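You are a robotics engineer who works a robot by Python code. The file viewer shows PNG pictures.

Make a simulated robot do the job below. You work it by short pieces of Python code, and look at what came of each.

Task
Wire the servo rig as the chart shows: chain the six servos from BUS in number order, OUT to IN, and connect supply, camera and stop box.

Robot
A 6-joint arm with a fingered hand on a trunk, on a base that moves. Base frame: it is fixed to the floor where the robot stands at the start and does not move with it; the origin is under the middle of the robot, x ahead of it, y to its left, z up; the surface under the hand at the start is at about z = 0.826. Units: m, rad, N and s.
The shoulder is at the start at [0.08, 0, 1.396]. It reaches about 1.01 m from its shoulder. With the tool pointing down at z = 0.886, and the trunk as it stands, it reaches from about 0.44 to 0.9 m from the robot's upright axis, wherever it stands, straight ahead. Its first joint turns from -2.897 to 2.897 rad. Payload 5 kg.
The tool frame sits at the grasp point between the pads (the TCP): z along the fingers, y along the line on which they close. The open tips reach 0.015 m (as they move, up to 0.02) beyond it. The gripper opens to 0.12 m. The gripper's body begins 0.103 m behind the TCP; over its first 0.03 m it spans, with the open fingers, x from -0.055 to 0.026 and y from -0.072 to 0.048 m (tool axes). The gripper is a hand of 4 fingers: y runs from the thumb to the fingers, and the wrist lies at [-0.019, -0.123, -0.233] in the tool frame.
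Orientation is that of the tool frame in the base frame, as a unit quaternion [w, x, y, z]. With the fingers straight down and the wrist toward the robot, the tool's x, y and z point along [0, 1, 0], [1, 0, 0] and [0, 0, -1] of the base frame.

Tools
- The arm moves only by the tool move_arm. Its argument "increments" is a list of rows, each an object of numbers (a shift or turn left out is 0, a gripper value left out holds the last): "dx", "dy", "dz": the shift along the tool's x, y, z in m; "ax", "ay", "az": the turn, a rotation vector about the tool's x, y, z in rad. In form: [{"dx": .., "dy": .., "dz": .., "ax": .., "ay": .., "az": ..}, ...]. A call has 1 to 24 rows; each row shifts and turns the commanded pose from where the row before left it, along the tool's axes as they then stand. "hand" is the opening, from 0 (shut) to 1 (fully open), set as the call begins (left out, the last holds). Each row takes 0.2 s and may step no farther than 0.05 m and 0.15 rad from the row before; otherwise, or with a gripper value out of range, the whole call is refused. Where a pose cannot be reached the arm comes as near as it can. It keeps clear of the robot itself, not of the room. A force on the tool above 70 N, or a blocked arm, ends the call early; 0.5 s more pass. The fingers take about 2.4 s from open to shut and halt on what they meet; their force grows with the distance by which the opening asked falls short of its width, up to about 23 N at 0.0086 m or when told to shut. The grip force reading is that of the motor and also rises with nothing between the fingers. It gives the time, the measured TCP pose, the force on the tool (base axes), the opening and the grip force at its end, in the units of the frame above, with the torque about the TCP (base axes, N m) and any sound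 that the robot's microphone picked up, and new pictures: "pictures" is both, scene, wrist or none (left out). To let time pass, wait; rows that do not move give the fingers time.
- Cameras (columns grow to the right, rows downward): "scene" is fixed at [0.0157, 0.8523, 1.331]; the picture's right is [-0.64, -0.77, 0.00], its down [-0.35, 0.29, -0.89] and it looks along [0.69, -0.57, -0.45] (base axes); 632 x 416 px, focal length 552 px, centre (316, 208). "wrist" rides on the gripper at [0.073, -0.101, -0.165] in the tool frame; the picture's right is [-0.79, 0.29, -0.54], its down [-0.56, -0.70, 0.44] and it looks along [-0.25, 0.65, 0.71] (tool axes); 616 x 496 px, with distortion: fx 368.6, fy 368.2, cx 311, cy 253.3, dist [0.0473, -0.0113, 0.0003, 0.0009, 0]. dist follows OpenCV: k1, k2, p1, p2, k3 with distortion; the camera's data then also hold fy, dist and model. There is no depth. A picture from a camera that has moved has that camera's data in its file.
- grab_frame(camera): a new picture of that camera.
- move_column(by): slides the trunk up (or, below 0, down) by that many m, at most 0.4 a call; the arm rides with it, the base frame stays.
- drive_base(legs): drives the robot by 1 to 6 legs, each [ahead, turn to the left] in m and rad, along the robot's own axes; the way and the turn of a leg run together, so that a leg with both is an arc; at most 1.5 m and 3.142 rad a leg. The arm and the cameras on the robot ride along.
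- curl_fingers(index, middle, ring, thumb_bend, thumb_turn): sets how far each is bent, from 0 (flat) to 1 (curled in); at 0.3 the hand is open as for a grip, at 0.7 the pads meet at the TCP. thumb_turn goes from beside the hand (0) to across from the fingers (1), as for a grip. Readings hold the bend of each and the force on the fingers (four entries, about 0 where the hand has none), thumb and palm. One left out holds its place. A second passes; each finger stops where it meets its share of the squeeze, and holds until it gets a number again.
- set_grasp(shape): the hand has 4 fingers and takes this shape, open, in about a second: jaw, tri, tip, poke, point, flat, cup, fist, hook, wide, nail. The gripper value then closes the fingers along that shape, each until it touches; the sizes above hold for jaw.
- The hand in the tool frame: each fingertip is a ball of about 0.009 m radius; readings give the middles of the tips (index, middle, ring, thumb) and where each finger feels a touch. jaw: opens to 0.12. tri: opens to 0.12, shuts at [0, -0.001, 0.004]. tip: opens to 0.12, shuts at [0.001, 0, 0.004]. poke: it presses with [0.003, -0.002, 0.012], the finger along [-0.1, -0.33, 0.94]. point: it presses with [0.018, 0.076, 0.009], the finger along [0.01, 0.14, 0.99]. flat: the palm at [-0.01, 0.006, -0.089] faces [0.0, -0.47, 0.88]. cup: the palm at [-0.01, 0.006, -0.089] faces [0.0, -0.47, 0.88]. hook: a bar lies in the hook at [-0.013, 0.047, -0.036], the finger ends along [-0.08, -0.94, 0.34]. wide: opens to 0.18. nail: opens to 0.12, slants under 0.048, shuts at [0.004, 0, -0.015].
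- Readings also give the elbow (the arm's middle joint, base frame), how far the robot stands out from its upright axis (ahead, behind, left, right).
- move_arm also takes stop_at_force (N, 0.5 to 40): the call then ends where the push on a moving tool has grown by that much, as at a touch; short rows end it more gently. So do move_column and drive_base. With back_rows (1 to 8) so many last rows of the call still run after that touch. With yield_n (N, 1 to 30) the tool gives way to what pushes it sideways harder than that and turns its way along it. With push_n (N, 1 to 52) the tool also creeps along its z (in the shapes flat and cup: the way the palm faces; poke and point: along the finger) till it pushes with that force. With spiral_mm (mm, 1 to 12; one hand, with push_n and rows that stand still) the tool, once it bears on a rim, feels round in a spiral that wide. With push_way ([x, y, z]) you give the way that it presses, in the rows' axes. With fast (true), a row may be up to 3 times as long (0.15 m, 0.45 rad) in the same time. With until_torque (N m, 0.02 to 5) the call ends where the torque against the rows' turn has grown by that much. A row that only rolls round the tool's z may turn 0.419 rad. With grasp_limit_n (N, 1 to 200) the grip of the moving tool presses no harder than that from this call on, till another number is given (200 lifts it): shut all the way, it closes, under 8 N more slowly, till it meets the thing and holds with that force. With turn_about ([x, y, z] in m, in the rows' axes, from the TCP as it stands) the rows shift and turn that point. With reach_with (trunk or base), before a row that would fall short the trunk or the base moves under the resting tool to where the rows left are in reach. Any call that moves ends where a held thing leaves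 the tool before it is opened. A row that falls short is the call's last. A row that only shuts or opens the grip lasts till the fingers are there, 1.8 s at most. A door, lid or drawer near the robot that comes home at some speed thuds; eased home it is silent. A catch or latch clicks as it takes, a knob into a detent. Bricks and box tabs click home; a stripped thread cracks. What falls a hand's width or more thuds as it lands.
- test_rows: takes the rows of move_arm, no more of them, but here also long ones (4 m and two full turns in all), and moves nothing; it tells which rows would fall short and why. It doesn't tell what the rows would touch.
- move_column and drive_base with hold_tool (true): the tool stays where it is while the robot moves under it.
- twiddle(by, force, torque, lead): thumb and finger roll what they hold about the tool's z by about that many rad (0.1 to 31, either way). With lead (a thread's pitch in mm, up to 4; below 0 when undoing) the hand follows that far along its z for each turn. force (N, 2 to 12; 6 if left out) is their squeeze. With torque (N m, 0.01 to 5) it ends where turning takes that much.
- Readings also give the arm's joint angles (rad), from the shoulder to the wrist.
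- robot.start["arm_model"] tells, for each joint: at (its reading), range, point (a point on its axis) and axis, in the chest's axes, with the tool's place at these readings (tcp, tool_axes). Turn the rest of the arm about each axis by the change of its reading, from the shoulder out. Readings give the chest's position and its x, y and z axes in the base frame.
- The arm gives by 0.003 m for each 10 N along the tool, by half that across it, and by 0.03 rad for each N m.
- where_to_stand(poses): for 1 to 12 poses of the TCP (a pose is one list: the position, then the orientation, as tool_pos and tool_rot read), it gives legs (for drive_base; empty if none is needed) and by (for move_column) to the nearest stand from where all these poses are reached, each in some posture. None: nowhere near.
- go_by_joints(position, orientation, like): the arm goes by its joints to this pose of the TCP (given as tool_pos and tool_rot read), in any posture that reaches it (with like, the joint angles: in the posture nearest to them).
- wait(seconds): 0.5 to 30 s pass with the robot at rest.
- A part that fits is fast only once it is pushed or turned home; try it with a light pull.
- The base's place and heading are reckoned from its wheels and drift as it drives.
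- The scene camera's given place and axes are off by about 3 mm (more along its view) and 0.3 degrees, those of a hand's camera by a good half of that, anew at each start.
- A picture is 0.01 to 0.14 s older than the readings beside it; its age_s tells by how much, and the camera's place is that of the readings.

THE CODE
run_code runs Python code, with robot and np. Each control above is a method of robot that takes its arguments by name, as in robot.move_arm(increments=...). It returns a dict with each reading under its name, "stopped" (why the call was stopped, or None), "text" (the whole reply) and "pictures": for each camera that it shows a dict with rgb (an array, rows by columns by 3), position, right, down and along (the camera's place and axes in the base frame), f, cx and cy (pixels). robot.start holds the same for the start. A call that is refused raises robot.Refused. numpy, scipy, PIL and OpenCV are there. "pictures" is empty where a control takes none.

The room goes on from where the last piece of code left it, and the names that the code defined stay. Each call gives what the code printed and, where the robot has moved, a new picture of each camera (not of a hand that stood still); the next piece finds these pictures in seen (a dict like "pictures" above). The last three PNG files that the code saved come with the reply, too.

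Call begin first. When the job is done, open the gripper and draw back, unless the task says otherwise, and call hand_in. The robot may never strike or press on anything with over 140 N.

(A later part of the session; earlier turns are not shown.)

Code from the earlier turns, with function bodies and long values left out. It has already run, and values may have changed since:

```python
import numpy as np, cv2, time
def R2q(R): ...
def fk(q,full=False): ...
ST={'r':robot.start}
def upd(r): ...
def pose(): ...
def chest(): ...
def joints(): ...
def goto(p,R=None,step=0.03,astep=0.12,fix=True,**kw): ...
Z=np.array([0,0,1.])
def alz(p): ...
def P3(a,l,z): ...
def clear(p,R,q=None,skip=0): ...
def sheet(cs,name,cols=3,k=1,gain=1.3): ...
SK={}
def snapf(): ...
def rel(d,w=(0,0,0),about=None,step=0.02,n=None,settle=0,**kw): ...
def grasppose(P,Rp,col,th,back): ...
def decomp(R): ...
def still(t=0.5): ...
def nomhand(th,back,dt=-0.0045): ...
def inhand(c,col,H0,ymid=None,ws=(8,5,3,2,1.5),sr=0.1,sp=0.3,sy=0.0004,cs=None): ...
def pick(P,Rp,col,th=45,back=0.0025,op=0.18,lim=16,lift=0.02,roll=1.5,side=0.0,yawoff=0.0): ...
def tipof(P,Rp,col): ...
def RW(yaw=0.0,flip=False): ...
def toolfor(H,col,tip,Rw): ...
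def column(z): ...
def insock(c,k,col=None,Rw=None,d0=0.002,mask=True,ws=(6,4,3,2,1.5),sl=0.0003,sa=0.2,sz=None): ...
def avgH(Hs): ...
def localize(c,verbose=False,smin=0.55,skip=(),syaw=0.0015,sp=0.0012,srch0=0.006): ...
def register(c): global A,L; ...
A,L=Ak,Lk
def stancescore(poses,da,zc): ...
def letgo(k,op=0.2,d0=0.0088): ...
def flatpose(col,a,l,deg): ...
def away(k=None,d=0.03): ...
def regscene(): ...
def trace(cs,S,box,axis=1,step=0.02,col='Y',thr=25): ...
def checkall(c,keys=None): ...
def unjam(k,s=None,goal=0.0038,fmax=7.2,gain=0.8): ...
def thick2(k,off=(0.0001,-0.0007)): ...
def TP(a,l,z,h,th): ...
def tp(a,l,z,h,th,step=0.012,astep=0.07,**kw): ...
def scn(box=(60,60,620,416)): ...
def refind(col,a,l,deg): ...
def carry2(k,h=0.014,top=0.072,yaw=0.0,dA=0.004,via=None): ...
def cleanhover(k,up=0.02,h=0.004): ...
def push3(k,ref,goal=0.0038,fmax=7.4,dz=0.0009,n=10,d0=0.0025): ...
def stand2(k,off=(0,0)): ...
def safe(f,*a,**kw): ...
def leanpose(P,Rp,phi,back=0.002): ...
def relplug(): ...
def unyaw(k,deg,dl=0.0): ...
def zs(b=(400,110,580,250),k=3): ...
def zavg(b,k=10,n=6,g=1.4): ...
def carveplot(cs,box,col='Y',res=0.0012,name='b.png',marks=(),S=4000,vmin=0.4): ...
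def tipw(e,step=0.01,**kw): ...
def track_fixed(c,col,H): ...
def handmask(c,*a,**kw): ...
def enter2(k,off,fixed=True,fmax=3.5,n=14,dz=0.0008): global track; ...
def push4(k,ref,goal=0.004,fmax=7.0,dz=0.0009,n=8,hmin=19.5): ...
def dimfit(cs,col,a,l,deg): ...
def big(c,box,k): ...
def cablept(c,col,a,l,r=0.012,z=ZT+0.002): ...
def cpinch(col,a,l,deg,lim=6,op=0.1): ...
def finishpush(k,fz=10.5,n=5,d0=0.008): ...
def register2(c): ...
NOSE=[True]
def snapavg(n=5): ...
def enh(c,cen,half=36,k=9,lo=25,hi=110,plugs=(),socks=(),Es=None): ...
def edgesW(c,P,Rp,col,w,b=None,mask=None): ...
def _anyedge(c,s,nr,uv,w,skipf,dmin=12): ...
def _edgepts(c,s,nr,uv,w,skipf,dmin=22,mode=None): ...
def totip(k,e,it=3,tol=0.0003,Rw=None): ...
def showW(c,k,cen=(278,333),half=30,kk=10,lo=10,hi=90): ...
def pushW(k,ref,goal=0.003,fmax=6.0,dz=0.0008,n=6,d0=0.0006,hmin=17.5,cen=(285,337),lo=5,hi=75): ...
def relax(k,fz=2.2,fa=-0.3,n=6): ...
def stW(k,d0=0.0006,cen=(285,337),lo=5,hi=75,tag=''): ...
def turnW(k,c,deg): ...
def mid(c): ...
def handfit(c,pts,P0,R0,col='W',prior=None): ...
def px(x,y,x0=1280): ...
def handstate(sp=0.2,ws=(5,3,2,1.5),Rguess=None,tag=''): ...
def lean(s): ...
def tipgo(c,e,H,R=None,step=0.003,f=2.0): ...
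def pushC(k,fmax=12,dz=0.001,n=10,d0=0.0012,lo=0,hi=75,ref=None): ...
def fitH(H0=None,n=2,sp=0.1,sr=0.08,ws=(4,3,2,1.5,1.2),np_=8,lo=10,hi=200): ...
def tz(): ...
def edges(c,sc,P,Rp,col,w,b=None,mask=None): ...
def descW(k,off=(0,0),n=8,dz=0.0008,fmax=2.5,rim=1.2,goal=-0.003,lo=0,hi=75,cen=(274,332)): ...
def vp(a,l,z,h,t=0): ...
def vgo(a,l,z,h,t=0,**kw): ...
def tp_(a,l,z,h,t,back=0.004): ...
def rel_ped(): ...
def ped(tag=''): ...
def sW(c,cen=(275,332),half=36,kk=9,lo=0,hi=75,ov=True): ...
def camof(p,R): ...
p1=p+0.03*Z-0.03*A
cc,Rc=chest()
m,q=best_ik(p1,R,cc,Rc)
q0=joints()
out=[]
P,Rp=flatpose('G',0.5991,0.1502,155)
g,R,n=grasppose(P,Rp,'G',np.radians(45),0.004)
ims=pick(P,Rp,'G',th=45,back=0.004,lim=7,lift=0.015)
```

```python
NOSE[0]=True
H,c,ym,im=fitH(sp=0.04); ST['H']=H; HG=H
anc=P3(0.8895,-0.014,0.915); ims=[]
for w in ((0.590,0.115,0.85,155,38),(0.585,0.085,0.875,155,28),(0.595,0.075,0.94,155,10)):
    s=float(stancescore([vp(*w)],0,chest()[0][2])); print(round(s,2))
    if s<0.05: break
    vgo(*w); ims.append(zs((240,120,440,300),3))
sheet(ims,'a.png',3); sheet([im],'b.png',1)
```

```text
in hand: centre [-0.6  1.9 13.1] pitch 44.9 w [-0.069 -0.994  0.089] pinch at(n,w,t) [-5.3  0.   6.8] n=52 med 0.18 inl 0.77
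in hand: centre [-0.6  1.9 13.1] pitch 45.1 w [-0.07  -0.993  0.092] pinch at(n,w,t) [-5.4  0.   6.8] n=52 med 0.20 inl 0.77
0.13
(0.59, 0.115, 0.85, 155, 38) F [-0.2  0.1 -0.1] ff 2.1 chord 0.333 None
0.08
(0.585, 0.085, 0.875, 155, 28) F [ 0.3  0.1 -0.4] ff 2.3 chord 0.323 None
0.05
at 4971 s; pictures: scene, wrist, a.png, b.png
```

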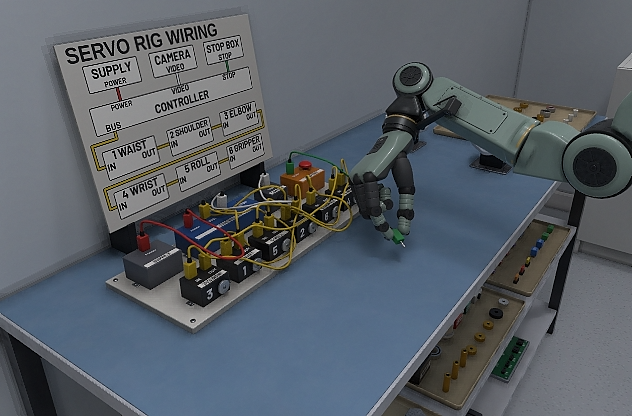

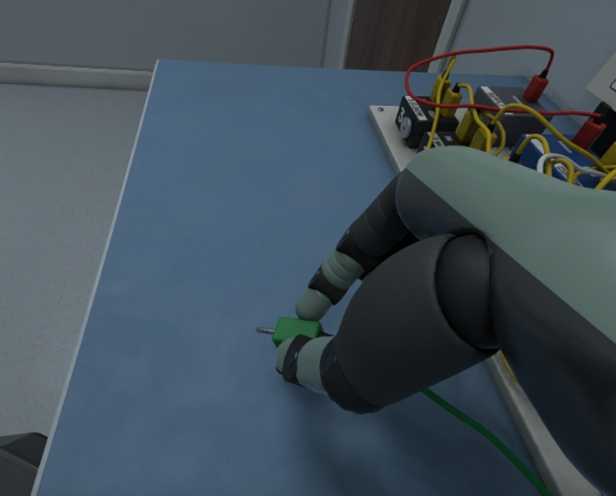

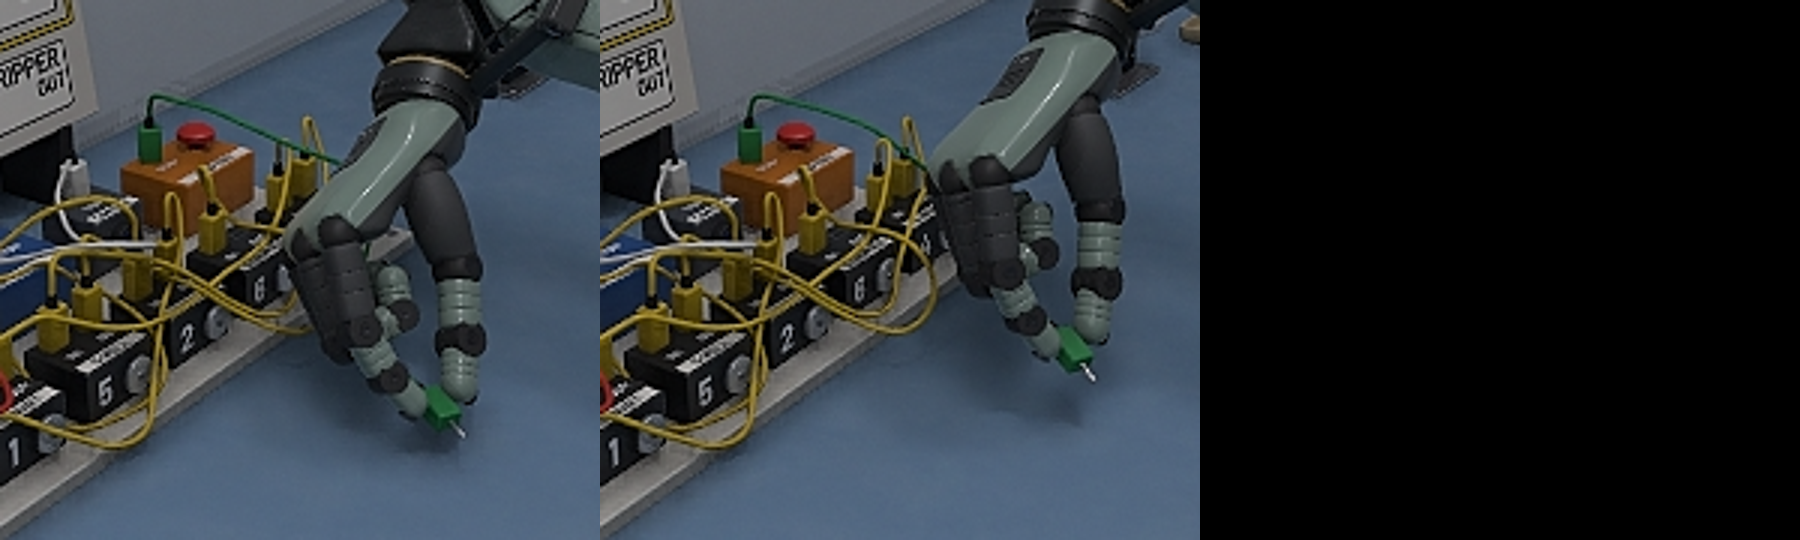

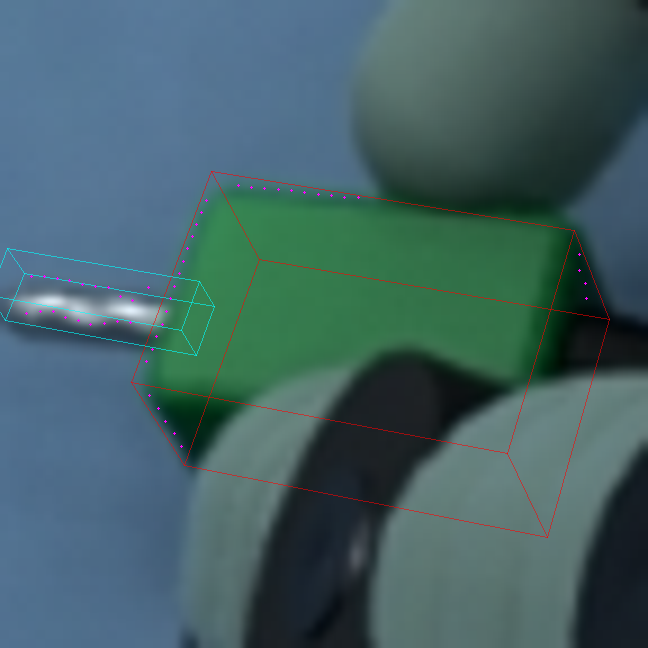

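```python
NOSE[0]=False
H,c,ym,im=fitH(nomhand(np.radians(45),0.005,-0.0055),sp=0.06); ST['H']=H; HG=H
for zc in (1.40,1.44,1.48):
    print(zc,[round(float(stancescore([vp(*w)],0,zc)),2) for w in ((0.585,0.085,0.875,155,28),(0.60,0.075,0.94,150,5),(0.65,0.08,1.01,150,-15),(0.73,0.11,1.02,155,-35),(0.82,0.14,0.99,160,-45),(0.8895,0.149,0.90,160,-45))])
sheet([im],'b.png',1)
```

```text
in hand: centre [ 0.1  1.3 11.3] pitch 46.1 w [-0.025 -0.999  0.025] pinch at(n,w,t) [-4.7  0.   5.2] n=32 med 0.07 inl 1.00
in hand: centre [ 0.   1.3 11.4] pitch 46.0 w [-0.024 -0.999  0.028] pinch at(n,w,t) [-4.8  0.   5.3] n=32 med 0.07 inl 1.00
1.4 [0.08, 0.13, 0.2, 0.52, 0.72, 0.94]
1.44 [0.16, 0.22, 0.3, 0.62, 0.78, 0.93]
1.48 [0.25, 0.31, 0.41, 0.56, 0.74, 0.77]
at 4974 s; pictures: scene, wrist, b.png
```

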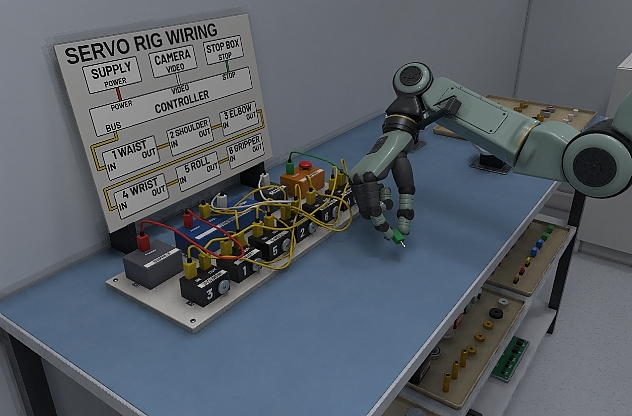

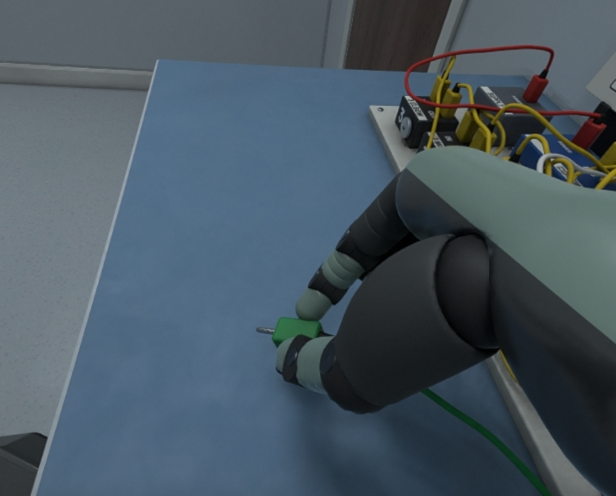

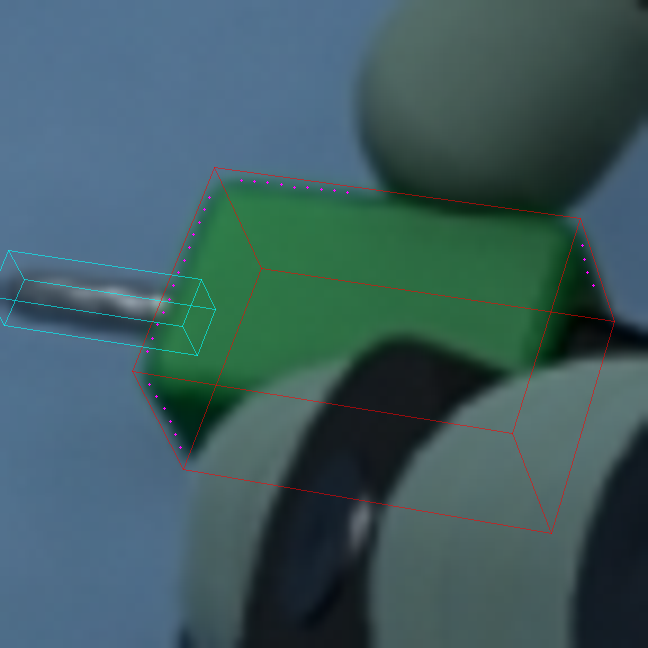

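```python
r=upd(robot.move_column(by=0.04,stop_at_force=3)); ims=[]
for w in ((0.60,0.075,0.95,152,8),(0.64,0.08,1.02,152,-15),(0.70,0.11,1.04,155,-33)):
    vgo(*w); ims.append(zs((200,40,460,280),2))
sheet(ims,'a.png',3)
```

```text
(0.6, 0.075, 0.95, 152, 8) F [-0.1 -0.1  0.1] ff 2.4 chord 0.305 None
(0.64, 0.08, 1.02, 152, -15) F [ 0.1  0.1 -0.5] ff 2.4 chord 0.287 None
(0.7, 0.11, 1.04, 155, -33) F [-0.   0.1 -0.3] ff 2.2 chord 0.259 None
at 4985 s; pictures: scene, wrist, a.png
```

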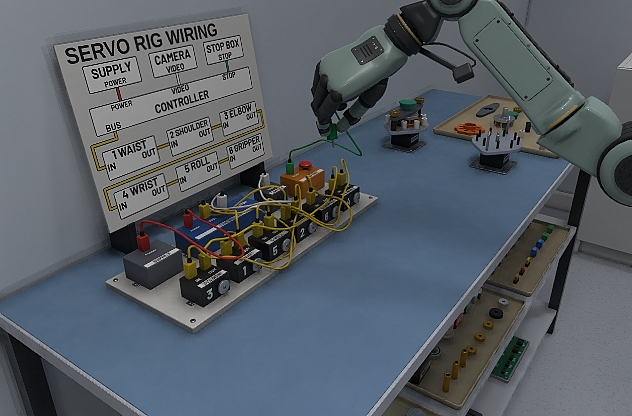

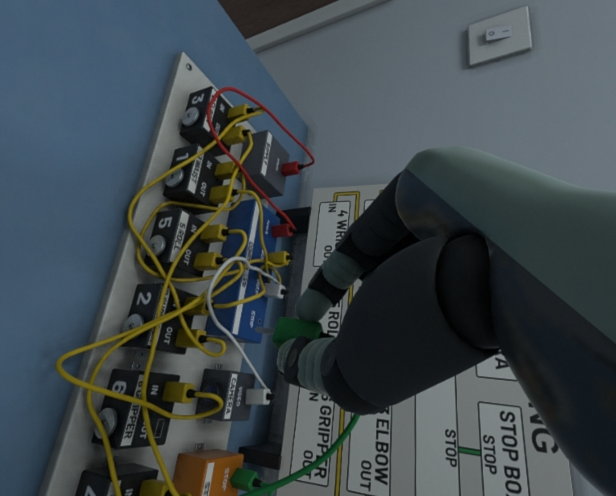

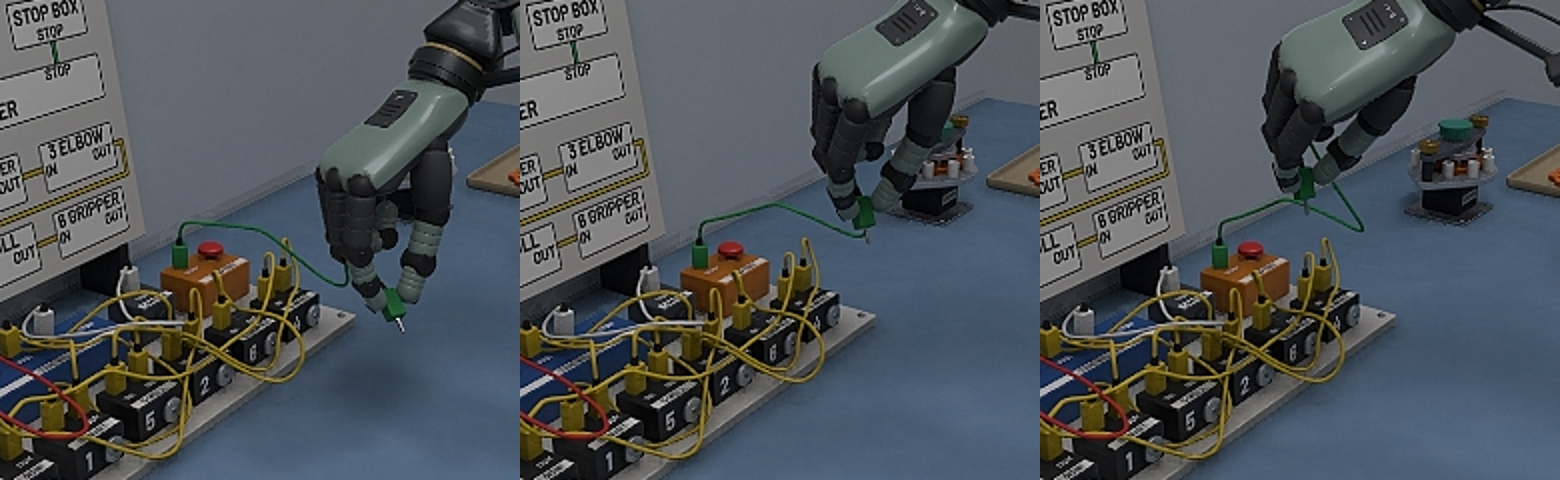

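```python
ims=[]; k='STOP'
for w in ((0.79,0.135,1.01,160,-44),(0.87,0.147,0.965,163,-44)):
    vgo(*w); ims.append(zs((180,60,440,280),2))
c=snapavg(2); register(c)
H,c,ym,im=fitH(sp=0.15); ims.append(im)
sheet(ims,'a.png',3)
```

```text
(0.79, 0.135, 1.01, 160, -44) F [-0.2  0.2 -0. ] ff 2.4 chord 0.203 None
(0.87, 0.147, 0.965, 163, -44) F [ 0.1  0.  -0.1] ff 2.2 chord 0.170 None
loc [-1.1  0.3  0.4] rot [ 0.  -0.4 -0.2] sd [0.11 0.09 0.11] n 12 med err 0.09 max 0.15
in hand: centre [ 0.4  0.9 11. ] pitch 45.3 w [-0.006 -1.    -0.011] pinch at(n,w,t) [-4.3  0.   4.6] n=30 med 0.05 inl 1.00
in hand: centre [ 0.5  0.8 10.8] pitch 46.0 w [-0.001 -1.    -0.019] pinch at(n,w,t) [-4.2  0.   4.3] n=30 med 0.07 inl 1.00
at 4994 s; pictures: scene, wrist, a.png
```

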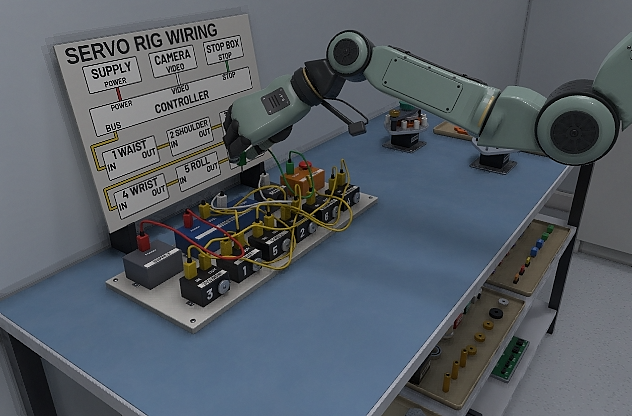

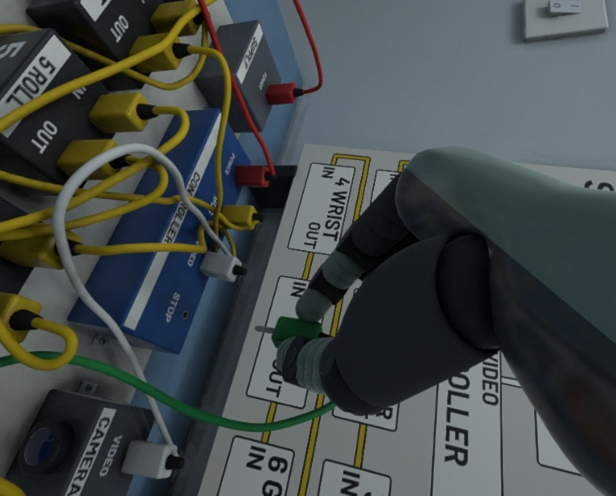

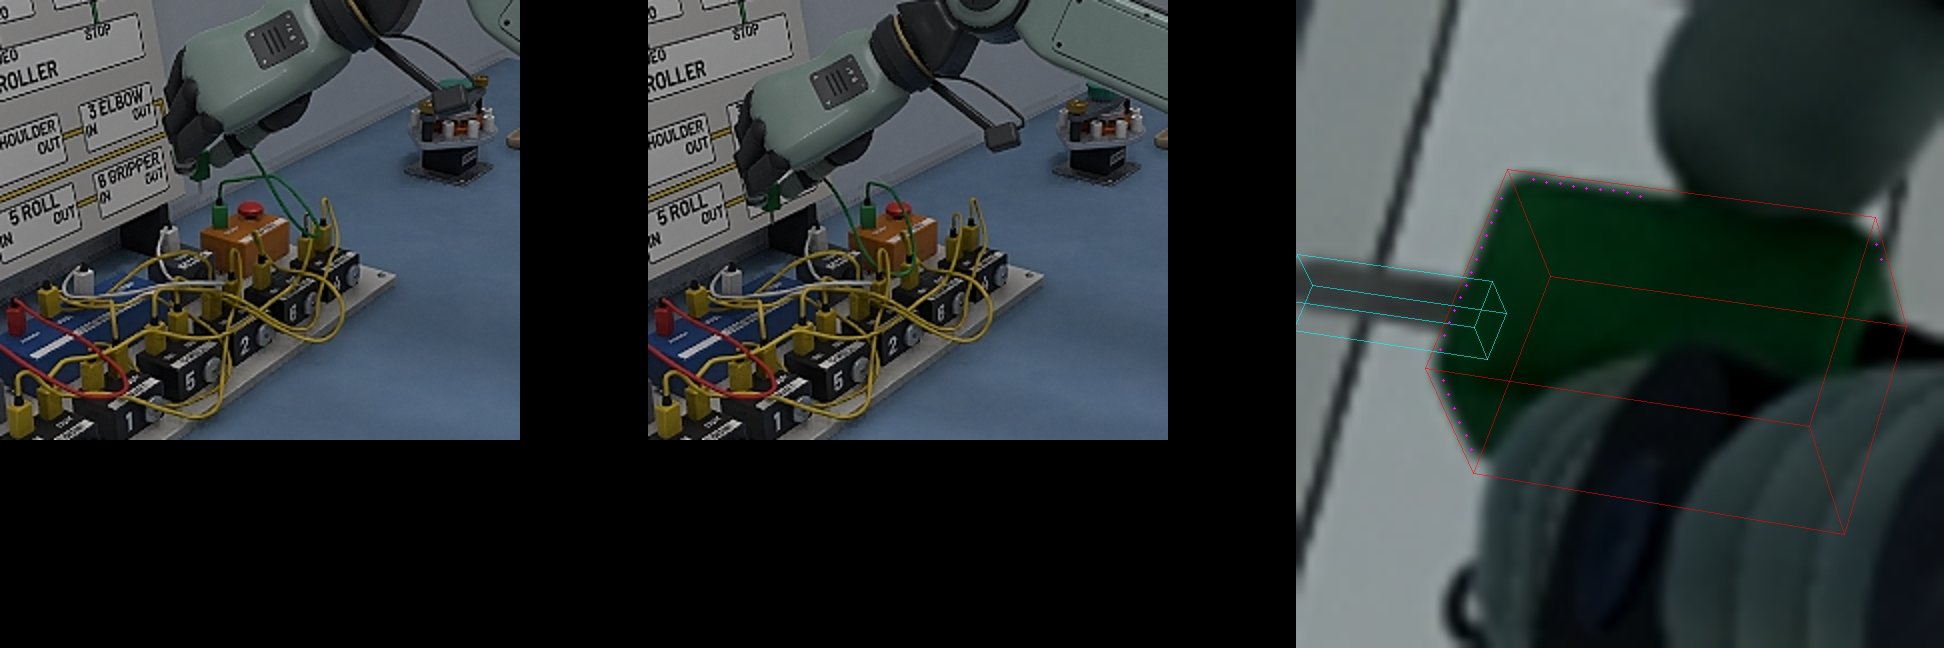

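```python
NOSE[0]=True
H2,c,ym,im=fitH(H,sp=0.1); NOSE[0]=False
print(tipof(*H,'G')*1000,tipof(*H2,'G')*1000,tipof(*HG,'G')*1000)
p0,R0=c['tool']; im=enh(c,(280,331),half=30,k=10,lo=10,hi=200,plugs=[(p0+R0@H2[0],R0@H2[1],'G')])
ST['H']=avgH([H2,HG]); ST['Rw']=RW(np.radians(163-180))
p,R=toolfor(ST['H'],'G',SK[k][1]+0.03*Z,ST['Rw']); print(decomp(R)); r=goto(p,R,step=0.005,stop_at_force=2); print(r['stopped'])
c=totip(k,np.array([0,0,0.012]),it=2); c,li=localize(snapavg(6),skip=(k,))
sheet([im,sW(c,cen=(262,330),half=36,kk=9,hi=100),zs((190,130,370,270),3)],'a.png',3)
```

```text
in hand: centre [-0.1  1.  11.4] pitch 44.8 w [-0.017 -1.     0.013] pinch at(n,w,t) [-4.4  0.   5.3] n=48 med 0.08 inl 0.96
in hand: centre [-0.2  1.1 11.5] pitch 44.6 w [-0.028 -0.999  0.02 ] pinch at(n,w,t) [-4.4  0.   5.4] n=48 med 0.08 inl 0.96
[18.9311  0.4785 29.8181] [18.7038  0.9066 30.0894] [18.4295  1.3481 30.4227]
(np.float64(161.15879918589008), np.float64(-0.7786990835397853), array([-0.0009,  0.    ,  0.0009]))
None
tip [ 0.6   0.03 11.93] F [-0.   0.2  0.3] lm 6
at 5002 s; pictures: scene, wrist, a.png
```

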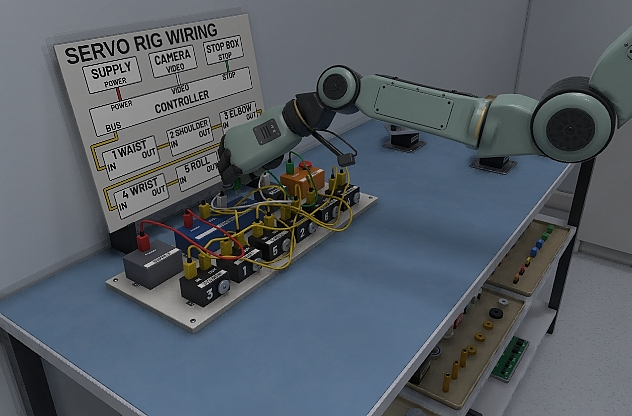

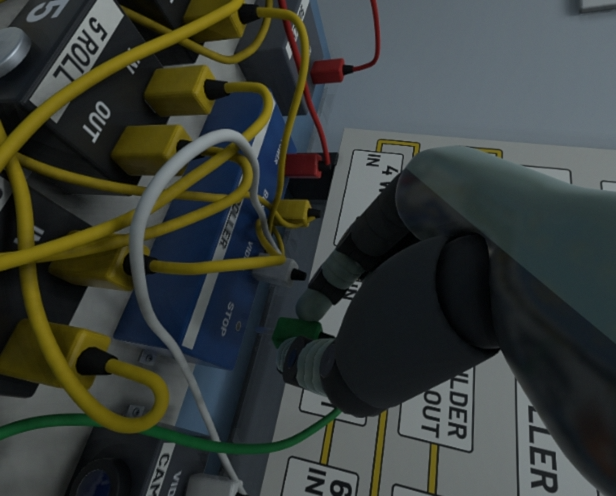

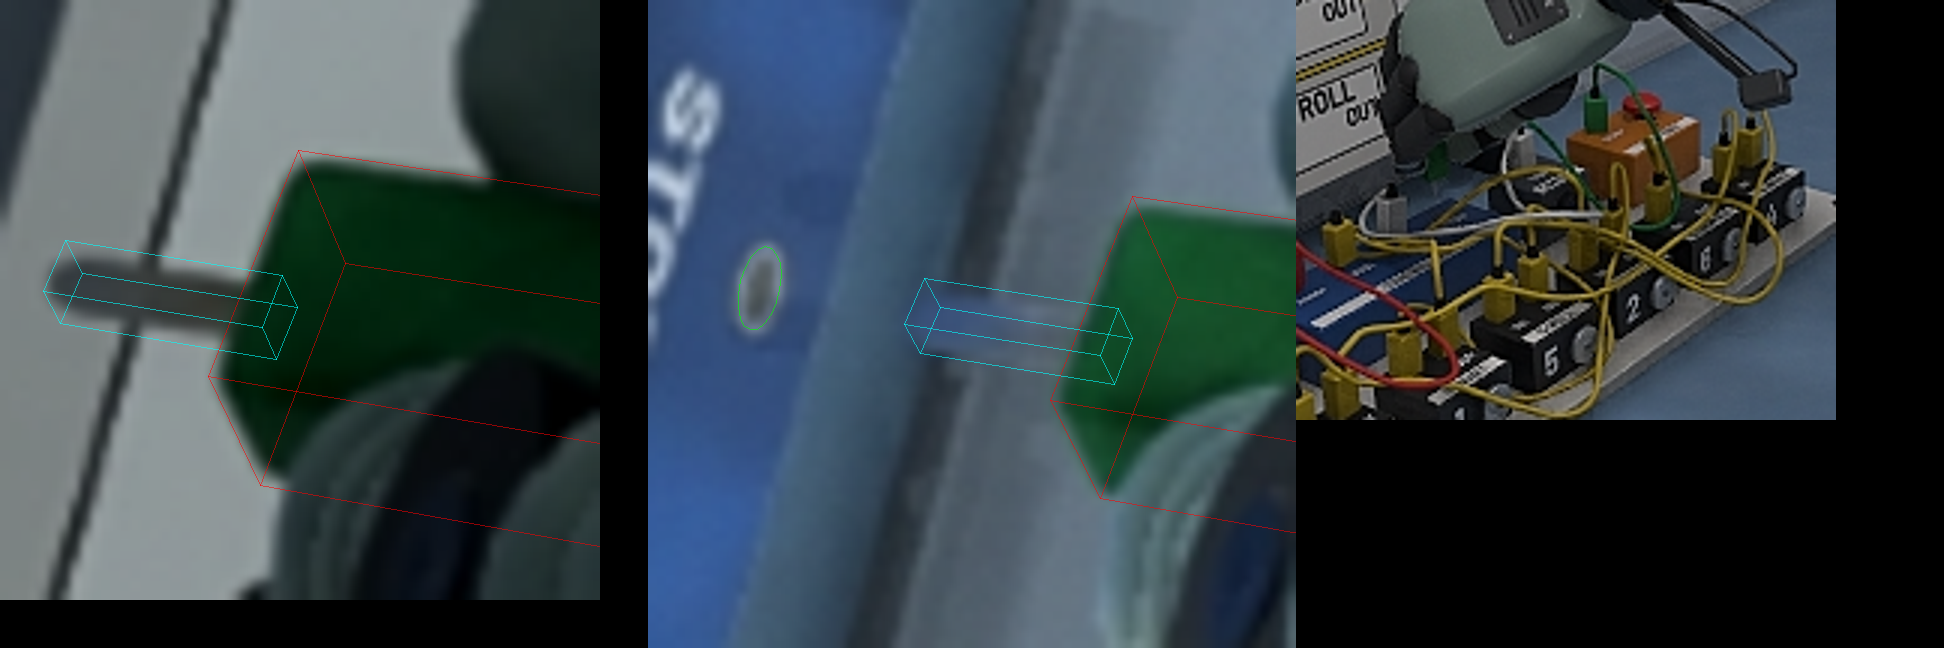

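```python
c=totip(k,np.array([0,0,0.004]),it=3); c,li=localize(snapavg(8),skip=(k,)); print(li['n'])
i0=sW(c,cen=(262,329),half=22,kk=12,hi=90); i1=sW(c,cen=(262,329),half=22,kk=12,hi=90,ov=False)
ym=pinch(6,True); Hn,info=inhand(c,'G',ST['H'],ymid=ym,sy=0.00015,sp=0.1,sr=0.05,ws=(3,2,1.5)); print(info['txt'],tipof(*Hn,'G')*1000,tipof(*ST['H'],'G')*1000)
sheet([i0,i1],'a.png',3)
```

```text
tip [-0.43  0.57  4.89] F [ 0.2 -0.1  0.3] lm 6
6
in hand: centre [ 0.1  0.9 11.2] pitch 43.8 w [-0.009 -1.    -0.028] pinch at(n,w,t) [-4.3 -0.   5. ] n=32 med 0.04 inl 1.00 [19.2535  0.214  29.5302] [18.568   1.1267 30.2577]
at 5007 s; pictures: scene, wrist, a.png
```

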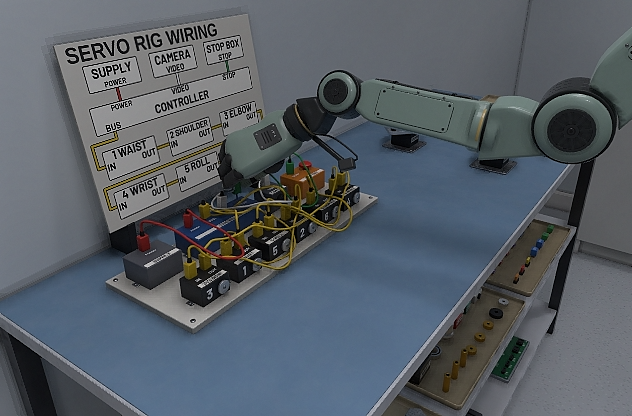

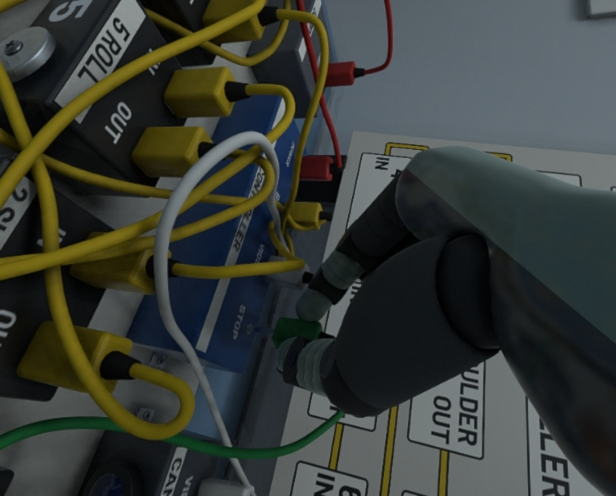

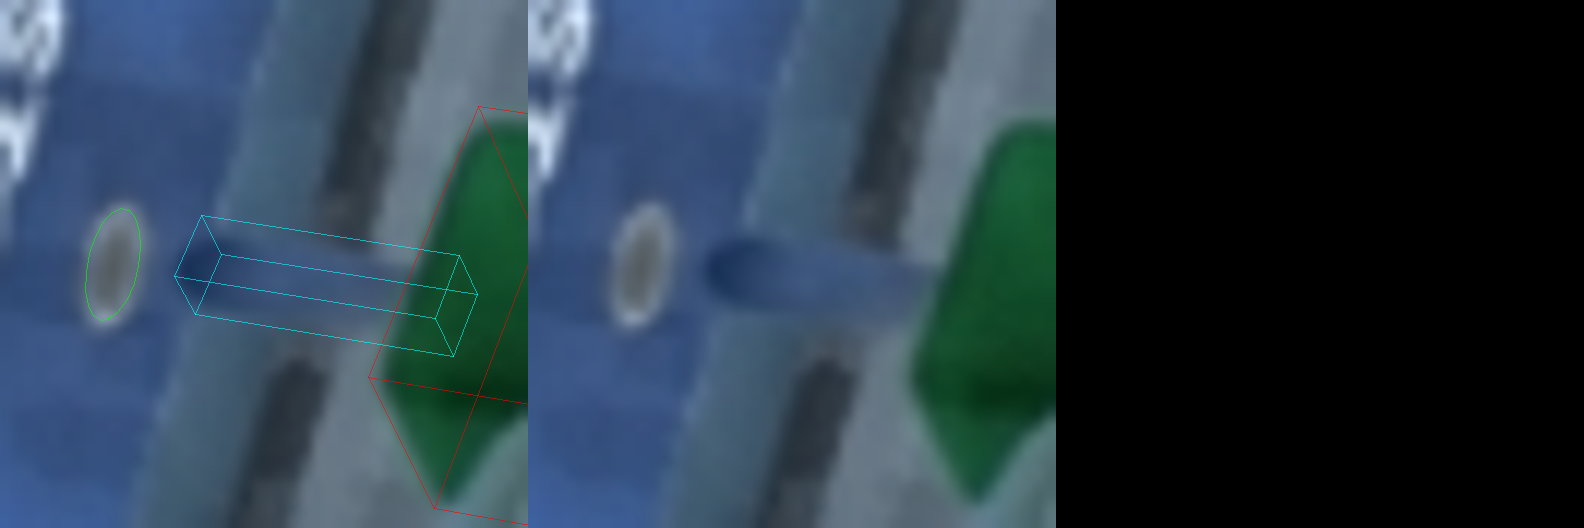

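```python
ST['H']=avgH([Hn,ST['H']]); ST['heard']=[]
c=totip(k,np.array([0,0,0.0015]),it=3)
c,e,F,ims=descW(k,off=(0,0),n=11,dz=0.0009,fmax=2.4,rim=1.0,goal=-0.007,hi=90,cen=(268,330))
sheet(ims[-8:],'a.png',4)
```

```text
tip [-0.2   0.59  1.24] F [-0.1  0.  -0.4] lm 6
  tip [-0.23  0.51  1.32] F [-0.1 -0.2 -0.3] ff 2.3 2.3 lm 6 []
  tip [ 0.49 -0.28  0.2 ] F [ 0.  0. -0.] ff 2.4 2.3 lm 5 []
  tip [ 0.14 -0.37 -0.65] F [-0.  -0.3 -0. ] ff 2.3 2.2 lm 6 []
  tip [ 0.33 -0.33 -1.85] F [-0.1  0.2 -0.2] ff 2.0 1.9 lm 5 []
  tip [-0.31  0.49 -2.69] F [-0.3 -0.3  0.7] ff 2.3 2.3 lm 5 []
  tip [-0.47  0.55 -3.44] F [0.2 0.1 1.4] ff 2.4 2.4 lm 6 []
  tip [-0.18 -0.1  -3.96] F [-0.4  0.2  1.9] ff 2.6 2.3 lm 6 []
  tip [-0.53 -0.06 -4.16] F [-0.5  0.   2.2] ff 2.6 2.8 lm 7 []
  tip [-0.24  0.02 -4.86] F [-0.5 -0.2  2.3] ff 6.1 5.6 lm 6 []
  tip [ 0.58 -0.09 -5.23] F [-1.1 -0.   4.3] ff 7.0 5.8 lm 5 []
at 5022 s; pictures: scene, wrist, a.png
```

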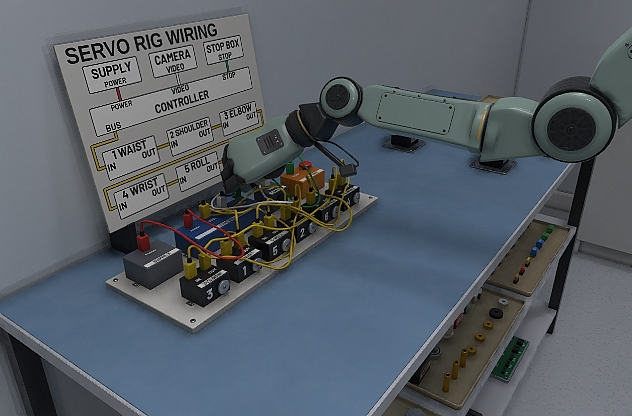

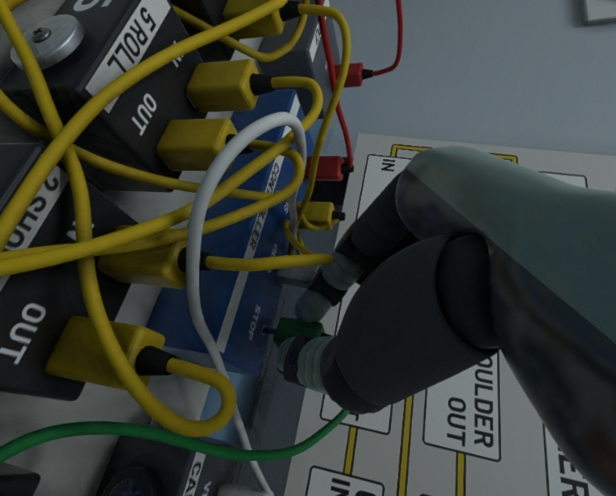

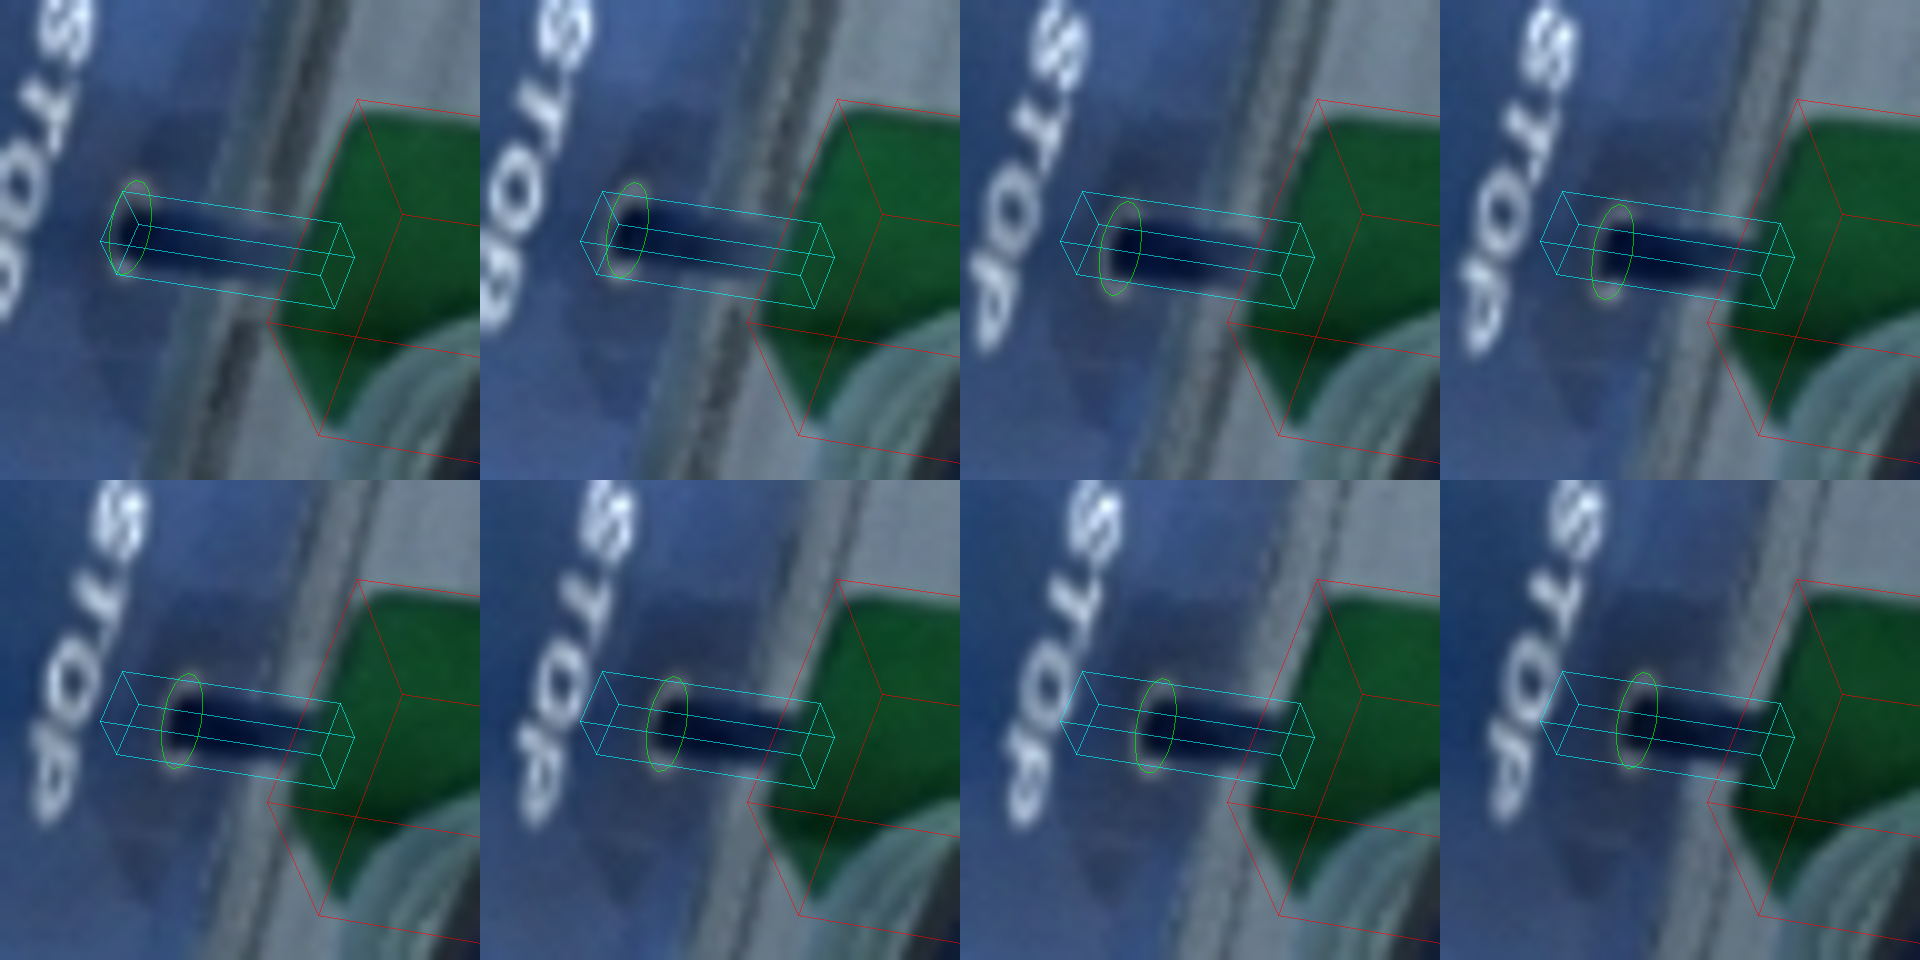

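```python
s=stW(k,d0=0.004,hi=100); ims=[s['im']]
for i in range(3):
    F=s['F']
    if s['d']>0.0058 or F[2]>5.4: break
    lat=np.clip(F[:2]*0.0003,-0.0005,0.0005); rel(P3(lat[0],lat[1],-0.0008),n=2,settle=1); s=stW(k,d0=s['d'],hi=100); ims.append(s['im'])
sheet(ims,'a.png',4)
```

```text
pinch [-4.6  3.  25.8] F [-0.6 -0.4  4. ] ff 7.1 5.9 depth 4.1 lean 1 -1 yaw 2 n 22 lm 5
 pinch [-6.1  3.2 24.3] F [-0.9 -0.3  3.2] ff 7.5 6.0 depth 5.4 lean 1 -2 yaw 2 n 20 lm 6
 pinch [-6.   2.2 23.5] F [-1.2 -0.4  3.4] ff 7.0 5.9 depth 6.9 lean 0 -1 yaw 1 n 18 lm 5
at 5028 s; pictures: scene, wrist, a.png
```

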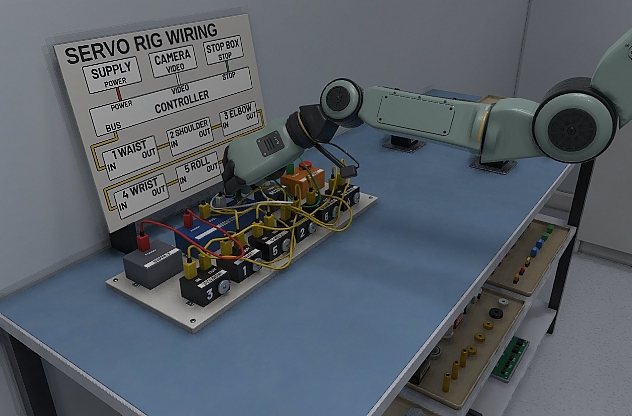

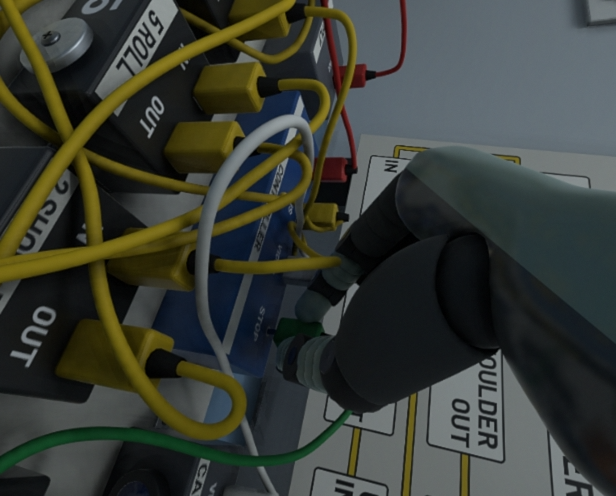

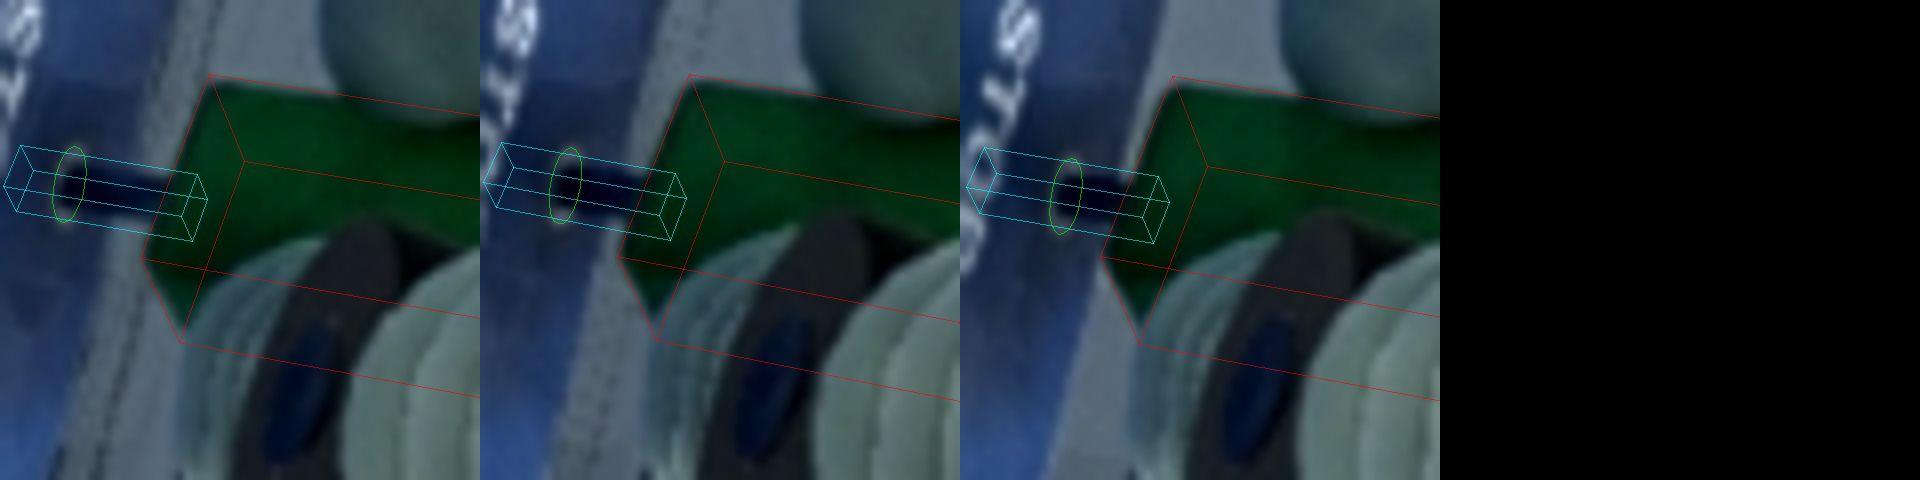

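```python
R=pose()[1]; Rk=snapf()['tool'][1]
im,info=letgo(k,op=0.15,d0=0.0069); still(1.0); r=ST['r']; print(r.get('touch'),r['finger forces'],r['fingertips'])
c,li=localize(snapavg(4),skip=(k,)); P,Rp,info=insock(c,k,d0=0.0069,sa=0.1,ws=(4,3,2,1.5)); print(info['txt'])
sheet([enh(c,(288,333),half=44,k=7,lo=5,hi=100,plugs=[(P,Rp,'G')],socks=[k]),zs((190,150,310,250),6)],'a.png',2)
```

```text
released: depth 7.0 off [ 0. -0.] top leans (A,L) 5.0 -0.6 yaw 3.7 sd [0.8 3.  4.2] n=27 med 0.14 F [-0.9 -1.1  0.5]
[[0.0021, 0.0309, -0.0031], None, None, None] [2.3, 0.0, 0.0, 0.0, 0.1, 0.0] [[0.001, 0.0173, 0.0052], [-0.011, -0.0042, -0.0701], [-0.0328, -0.0044, -0.078], [0.0008, -0.0168, 0.0035]]
depth 7.0 off [ 0.  -0.1] top leans (A,L) 4.0 -0.6 yaw 3.5 sd [0.8 2.6 3.7] n=25 med 0.06
at 5032 s; pictures: scene, wrist, a.png
```

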